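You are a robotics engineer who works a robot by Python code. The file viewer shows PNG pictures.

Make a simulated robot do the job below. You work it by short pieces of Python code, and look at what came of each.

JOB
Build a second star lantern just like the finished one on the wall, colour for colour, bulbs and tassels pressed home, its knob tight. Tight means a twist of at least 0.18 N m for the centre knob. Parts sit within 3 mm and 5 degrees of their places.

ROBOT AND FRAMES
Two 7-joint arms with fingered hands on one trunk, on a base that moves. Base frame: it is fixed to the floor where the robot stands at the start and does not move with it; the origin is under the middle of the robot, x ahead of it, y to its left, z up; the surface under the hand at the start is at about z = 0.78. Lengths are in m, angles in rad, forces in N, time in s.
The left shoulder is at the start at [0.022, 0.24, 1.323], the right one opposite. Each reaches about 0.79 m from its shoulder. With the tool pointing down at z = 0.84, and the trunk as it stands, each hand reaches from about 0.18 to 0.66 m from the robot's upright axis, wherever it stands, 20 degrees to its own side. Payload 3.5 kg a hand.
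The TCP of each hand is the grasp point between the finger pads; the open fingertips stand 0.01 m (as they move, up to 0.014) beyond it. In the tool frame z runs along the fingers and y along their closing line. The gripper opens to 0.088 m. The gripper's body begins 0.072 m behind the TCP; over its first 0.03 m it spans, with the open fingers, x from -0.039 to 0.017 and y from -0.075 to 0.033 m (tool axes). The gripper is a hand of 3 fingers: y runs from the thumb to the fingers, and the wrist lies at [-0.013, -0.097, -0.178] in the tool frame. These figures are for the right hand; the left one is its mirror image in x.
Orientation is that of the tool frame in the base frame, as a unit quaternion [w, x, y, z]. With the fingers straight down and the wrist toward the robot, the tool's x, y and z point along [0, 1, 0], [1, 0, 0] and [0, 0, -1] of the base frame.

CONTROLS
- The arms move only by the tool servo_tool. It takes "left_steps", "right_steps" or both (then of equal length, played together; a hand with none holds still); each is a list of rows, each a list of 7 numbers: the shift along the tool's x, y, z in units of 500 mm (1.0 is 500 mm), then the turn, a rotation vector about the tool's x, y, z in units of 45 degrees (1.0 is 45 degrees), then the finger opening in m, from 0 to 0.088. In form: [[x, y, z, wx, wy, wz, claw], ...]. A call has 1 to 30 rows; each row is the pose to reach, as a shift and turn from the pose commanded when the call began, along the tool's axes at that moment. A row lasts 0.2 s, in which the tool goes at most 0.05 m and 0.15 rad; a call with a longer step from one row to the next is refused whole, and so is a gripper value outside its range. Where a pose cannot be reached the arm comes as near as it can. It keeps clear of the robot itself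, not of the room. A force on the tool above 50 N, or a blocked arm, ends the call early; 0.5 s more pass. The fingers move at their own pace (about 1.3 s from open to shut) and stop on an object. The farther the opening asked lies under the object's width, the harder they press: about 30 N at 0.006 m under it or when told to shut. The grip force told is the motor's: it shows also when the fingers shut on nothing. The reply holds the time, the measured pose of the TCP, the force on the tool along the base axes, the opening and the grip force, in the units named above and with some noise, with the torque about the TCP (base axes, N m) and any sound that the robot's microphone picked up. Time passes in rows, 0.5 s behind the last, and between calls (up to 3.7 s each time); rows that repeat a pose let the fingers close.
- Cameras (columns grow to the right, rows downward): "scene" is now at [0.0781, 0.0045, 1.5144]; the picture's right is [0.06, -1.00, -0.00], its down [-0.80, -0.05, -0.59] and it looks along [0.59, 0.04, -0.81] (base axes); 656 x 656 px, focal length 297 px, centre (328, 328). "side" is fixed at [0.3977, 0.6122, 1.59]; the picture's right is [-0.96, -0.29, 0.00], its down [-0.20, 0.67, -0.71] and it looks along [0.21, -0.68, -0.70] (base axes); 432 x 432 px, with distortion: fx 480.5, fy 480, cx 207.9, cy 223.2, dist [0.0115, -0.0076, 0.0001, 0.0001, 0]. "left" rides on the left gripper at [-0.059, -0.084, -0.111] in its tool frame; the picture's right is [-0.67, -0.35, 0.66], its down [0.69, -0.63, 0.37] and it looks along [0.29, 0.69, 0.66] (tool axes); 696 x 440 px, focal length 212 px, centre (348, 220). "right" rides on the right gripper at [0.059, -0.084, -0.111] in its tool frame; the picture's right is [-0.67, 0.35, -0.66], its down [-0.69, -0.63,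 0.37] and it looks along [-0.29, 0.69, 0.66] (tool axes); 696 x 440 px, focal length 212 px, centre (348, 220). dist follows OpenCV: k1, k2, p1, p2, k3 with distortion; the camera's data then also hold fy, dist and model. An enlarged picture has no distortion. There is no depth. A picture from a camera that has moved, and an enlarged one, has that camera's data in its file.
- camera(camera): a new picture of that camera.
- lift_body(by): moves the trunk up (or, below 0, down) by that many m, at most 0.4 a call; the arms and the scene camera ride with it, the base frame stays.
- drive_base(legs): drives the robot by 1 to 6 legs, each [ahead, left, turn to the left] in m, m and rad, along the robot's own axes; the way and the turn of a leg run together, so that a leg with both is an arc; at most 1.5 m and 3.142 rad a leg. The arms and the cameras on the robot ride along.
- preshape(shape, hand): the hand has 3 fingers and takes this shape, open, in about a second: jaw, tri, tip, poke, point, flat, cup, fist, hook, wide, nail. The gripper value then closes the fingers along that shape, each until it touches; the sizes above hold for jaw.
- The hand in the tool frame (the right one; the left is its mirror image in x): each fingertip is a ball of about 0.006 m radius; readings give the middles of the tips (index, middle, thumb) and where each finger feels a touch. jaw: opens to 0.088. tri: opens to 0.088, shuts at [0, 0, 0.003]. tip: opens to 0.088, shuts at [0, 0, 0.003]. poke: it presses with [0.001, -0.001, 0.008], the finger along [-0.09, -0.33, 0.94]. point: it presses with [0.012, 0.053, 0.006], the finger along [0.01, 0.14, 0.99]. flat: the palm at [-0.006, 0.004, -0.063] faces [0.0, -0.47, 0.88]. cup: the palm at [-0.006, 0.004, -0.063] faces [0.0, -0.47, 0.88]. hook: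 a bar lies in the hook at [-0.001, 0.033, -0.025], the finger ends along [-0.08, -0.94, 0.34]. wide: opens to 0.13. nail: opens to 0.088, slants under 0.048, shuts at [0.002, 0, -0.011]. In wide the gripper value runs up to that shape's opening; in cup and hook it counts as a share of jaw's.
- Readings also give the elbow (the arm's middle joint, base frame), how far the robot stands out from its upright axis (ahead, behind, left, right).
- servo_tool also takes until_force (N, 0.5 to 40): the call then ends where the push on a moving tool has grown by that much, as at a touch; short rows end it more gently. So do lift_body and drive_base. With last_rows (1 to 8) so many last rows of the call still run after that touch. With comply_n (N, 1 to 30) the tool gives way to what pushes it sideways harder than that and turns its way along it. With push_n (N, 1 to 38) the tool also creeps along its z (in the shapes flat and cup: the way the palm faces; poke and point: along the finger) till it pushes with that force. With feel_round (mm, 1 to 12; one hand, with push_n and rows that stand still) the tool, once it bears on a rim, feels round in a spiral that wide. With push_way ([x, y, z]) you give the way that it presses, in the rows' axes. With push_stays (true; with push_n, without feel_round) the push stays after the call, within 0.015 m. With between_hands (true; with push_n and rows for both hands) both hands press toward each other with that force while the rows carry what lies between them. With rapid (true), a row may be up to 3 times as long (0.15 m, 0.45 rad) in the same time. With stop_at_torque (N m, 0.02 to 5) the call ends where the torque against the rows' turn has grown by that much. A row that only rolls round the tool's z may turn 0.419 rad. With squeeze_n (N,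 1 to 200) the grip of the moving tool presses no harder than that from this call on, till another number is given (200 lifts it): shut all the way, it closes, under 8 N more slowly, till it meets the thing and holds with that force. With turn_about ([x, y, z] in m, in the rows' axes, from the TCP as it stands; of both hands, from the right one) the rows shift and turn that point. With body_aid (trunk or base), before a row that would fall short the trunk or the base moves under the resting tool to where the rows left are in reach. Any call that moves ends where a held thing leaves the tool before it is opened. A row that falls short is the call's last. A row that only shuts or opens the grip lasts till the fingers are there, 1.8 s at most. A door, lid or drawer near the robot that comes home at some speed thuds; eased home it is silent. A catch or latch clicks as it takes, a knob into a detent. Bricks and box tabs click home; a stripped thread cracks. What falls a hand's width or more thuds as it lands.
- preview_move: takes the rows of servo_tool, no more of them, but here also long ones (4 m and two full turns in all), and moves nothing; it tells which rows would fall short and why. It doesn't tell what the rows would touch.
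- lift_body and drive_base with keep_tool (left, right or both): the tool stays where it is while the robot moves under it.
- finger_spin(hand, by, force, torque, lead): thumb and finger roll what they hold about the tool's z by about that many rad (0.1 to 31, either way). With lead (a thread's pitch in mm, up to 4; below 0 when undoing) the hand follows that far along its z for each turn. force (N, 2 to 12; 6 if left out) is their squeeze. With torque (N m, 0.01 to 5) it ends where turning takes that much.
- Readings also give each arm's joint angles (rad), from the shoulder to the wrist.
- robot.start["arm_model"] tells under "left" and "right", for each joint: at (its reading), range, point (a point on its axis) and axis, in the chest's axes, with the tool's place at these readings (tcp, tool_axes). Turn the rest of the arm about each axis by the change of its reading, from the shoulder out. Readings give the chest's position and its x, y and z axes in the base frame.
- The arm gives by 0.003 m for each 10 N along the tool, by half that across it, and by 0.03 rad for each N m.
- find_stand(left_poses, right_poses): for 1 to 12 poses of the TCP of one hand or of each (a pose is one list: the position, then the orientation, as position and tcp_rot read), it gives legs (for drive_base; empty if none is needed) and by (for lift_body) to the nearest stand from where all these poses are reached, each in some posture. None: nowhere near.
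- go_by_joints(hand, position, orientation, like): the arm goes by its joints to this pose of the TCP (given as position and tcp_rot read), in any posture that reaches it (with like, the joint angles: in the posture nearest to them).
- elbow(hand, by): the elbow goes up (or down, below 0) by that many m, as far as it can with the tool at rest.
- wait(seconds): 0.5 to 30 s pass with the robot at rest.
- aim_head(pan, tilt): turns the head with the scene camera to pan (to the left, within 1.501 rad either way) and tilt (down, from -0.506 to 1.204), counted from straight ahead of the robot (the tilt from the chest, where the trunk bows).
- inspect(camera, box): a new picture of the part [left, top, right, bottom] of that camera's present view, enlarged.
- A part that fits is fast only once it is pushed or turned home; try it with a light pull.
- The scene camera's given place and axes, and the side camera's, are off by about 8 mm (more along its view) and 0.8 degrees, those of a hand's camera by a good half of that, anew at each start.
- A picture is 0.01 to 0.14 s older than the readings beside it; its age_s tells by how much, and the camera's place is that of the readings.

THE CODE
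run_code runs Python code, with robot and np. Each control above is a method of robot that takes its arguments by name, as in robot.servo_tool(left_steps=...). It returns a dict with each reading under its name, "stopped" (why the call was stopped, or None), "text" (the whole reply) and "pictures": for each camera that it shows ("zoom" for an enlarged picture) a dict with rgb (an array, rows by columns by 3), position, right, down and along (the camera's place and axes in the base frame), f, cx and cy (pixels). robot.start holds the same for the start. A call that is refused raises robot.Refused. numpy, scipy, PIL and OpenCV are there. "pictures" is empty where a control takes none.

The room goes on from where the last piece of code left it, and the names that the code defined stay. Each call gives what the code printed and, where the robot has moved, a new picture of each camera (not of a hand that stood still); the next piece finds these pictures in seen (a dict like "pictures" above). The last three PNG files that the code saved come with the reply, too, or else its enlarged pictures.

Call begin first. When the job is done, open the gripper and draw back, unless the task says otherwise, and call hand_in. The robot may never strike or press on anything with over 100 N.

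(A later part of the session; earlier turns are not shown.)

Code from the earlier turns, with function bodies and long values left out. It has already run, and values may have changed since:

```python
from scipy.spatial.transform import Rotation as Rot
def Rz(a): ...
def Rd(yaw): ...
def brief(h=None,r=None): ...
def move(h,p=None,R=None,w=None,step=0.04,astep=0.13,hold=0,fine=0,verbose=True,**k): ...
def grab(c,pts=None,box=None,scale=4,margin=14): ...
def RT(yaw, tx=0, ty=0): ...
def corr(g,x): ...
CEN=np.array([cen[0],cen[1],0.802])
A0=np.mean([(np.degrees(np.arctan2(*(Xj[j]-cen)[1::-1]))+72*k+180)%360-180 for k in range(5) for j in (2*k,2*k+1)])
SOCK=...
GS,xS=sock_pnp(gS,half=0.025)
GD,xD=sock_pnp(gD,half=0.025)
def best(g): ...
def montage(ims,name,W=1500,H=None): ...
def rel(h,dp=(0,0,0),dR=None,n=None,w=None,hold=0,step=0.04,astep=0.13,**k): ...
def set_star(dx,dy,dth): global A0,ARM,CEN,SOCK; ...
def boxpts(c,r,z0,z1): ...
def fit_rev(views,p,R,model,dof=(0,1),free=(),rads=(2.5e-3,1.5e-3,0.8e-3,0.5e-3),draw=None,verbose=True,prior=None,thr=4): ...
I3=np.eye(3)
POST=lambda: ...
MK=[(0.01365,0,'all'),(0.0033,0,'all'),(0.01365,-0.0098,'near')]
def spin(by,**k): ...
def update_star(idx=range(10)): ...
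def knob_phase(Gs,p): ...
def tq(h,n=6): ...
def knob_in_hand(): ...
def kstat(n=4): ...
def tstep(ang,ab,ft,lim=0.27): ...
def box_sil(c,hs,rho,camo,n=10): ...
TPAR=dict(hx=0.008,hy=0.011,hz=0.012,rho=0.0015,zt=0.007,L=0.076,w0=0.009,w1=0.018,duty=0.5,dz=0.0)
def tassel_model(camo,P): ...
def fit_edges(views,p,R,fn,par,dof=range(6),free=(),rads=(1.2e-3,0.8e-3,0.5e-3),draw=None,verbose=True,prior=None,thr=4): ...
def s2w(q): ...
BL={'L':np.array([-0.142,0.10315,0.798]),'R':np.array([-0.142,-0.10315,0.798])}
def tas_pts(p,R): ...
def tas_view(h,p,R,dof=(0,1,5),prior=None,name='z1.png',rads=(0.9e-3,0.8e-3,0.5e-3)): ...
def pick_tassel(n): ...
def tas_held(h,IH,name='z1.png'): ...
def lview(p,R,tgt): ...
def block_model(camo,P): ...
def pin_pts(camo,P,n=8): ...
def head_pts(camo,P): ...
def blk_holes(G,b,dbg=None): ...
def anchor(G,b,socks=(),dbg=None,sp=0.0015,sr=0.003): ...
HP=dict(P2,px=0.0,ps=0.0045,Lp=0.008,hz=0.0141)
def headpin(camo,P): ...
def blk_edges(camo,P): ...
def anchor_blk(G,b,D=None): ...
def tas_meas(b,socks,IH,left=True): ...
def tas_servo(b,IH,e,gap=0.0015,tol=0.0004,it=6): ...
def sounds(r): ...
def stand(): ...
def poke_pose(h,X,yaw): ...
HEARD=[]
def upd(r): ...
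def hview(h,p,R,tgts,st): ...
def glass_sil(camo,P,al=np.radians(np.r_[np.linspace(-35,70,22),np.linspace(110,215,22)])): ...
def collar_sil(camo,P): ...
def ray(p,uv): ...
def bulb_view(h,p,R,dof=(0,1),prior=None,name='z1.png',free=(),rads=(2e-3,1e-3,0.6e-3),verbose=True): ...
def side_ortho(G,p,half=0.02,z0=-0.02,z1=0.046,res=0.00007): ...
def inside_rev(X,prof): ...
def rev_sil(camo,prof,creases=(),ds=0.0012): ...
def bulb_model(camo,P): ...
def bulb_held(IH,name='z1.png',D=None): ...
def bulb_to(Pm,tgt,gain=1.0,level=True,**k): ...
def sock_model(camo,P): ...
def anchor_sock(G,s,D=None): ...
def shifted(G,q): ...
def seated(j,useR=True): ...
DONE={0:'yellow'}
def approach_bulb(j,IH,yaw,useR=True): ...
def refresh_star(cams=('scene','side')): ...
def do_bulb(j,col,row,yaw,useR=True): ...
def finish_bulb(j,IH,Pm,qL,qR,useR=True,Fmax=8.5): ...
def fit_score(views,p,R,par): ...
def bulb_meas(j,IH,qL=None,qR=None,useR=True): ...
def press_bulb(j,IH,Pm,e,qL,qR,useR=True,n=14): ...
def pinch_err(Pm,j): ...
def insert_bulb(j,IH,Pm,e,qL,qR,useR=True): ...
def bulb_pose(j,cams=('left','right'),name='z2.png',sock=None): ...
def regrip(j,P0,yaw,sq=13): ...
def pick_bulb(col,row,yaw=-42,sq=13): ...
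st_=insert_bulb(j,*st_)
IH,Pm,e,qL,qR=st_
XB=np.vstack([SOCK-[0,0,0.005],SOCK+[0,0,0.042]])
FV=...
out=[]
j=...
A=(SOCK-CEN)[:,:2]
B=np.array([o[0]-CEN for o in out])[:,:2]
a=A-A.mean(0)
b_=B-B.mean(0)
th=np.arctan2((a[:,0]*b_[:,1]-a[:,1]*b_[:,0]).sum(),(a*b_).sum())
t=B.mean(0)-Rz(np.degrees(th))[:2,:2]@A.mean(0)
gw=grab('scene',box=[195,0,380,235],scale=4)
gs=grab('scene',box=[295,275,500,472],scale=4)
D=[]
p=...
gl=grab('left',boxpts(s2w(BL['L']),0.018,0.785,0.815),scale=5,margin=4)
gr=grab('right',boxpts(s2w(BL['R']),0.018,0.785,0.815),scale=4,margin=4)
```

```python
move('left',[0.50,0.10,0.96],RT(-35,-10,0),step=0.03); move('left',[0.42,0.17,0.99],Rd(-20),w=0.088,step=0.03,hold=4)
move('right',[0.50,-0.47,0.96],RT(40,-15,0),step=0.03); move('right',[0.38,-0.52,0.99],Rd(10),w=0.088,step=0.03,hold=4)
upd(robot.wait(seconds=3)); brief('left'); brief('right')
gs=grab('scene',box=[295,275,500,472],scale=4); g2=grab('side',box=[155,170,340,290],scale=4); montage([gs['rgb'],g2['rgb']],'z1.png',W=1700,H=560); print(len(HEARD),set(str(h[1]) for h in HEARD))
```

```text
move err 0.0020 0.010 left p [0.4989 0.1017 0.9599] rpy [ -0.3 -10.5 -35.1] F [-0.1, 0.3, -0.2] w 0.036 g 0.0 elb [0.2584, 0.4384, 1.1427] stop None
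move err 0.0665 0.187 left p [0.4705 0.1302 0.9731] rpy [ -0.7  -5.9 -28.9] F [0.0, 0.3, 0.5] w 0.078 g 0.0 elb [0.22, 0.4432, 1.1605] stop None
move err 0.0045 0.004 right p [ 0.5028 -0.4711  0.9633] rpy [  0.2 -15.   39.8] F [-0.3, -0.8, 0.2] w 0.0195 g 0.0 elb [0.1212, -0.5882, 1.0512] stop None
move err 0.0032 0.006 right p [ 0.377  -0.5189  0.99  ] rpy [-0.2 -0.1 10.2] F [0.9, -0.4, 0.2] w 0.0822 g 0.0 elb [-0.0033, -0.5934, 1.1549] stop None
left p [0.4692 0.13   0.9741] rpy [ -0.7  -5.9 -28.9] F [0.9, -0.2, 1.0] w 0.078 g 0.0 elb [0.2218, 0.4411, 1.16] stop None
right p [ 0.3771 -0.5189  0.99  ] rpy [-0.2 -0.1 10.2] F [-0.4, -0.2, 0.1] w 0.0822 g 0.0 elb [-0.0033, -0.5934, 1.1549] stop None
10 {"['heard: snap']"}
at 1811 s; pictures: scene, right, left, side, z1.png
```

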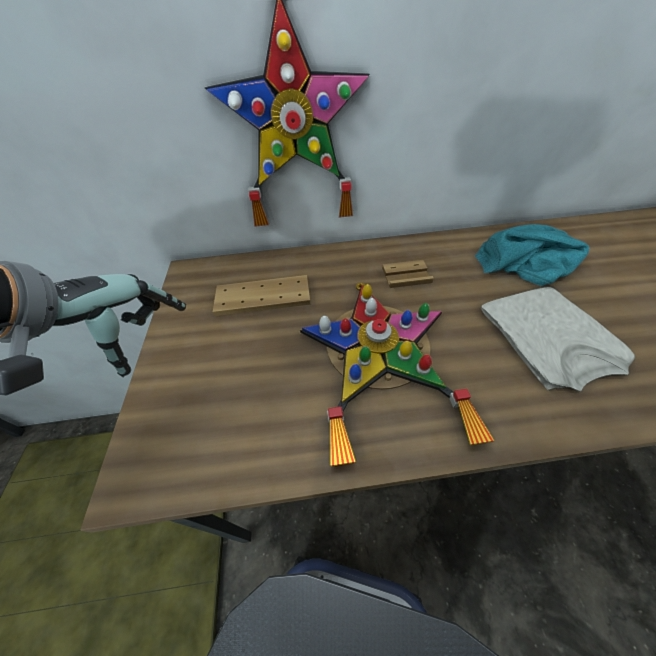

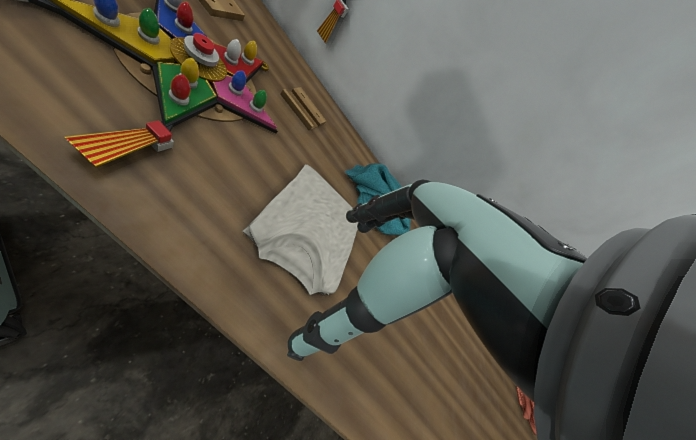

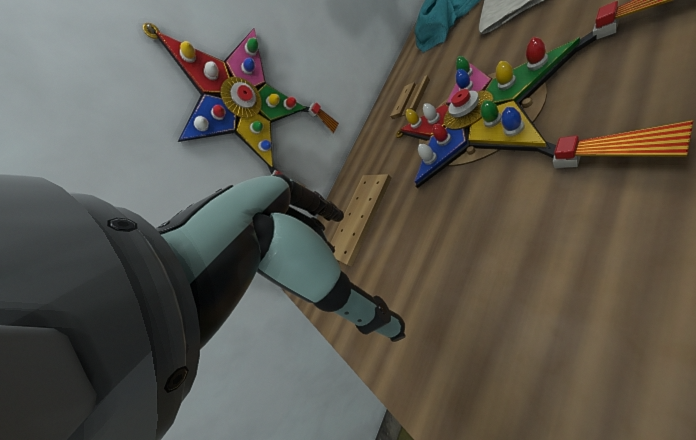

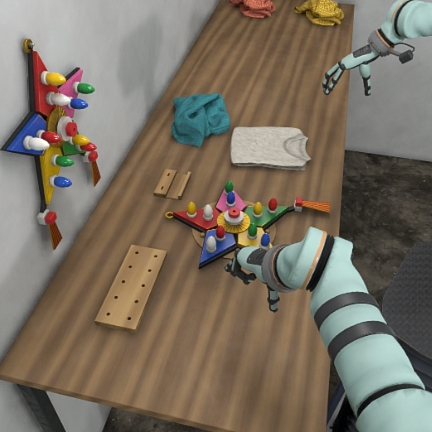

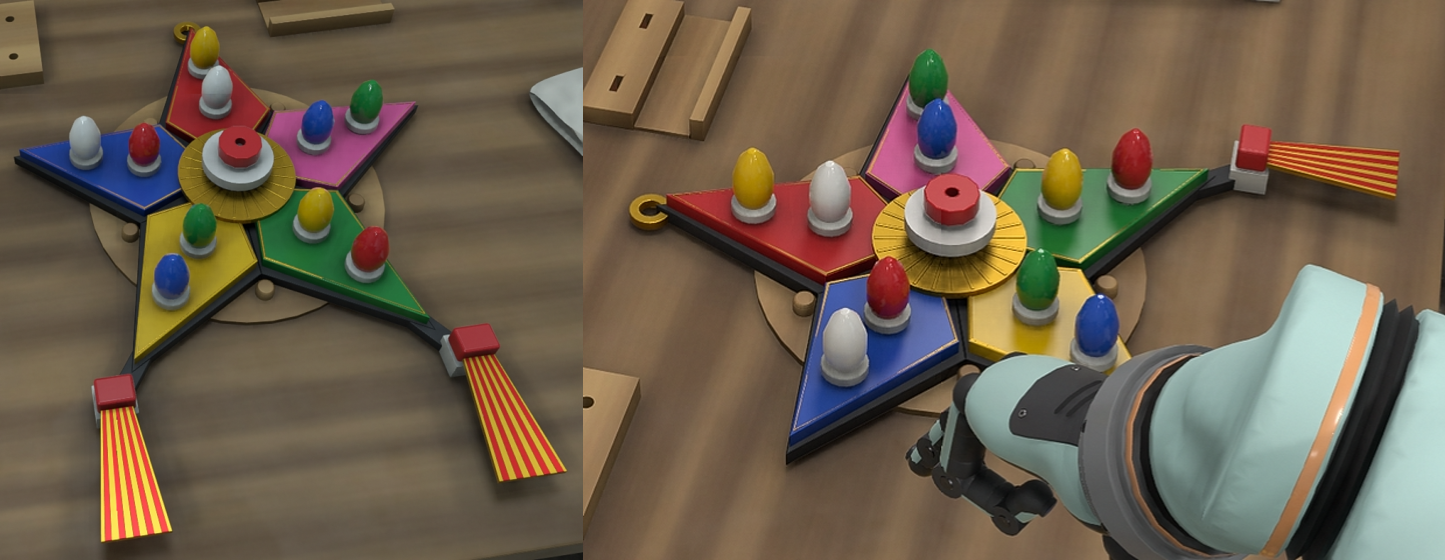

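Request:
hand_in()

```text
Handed in.
```

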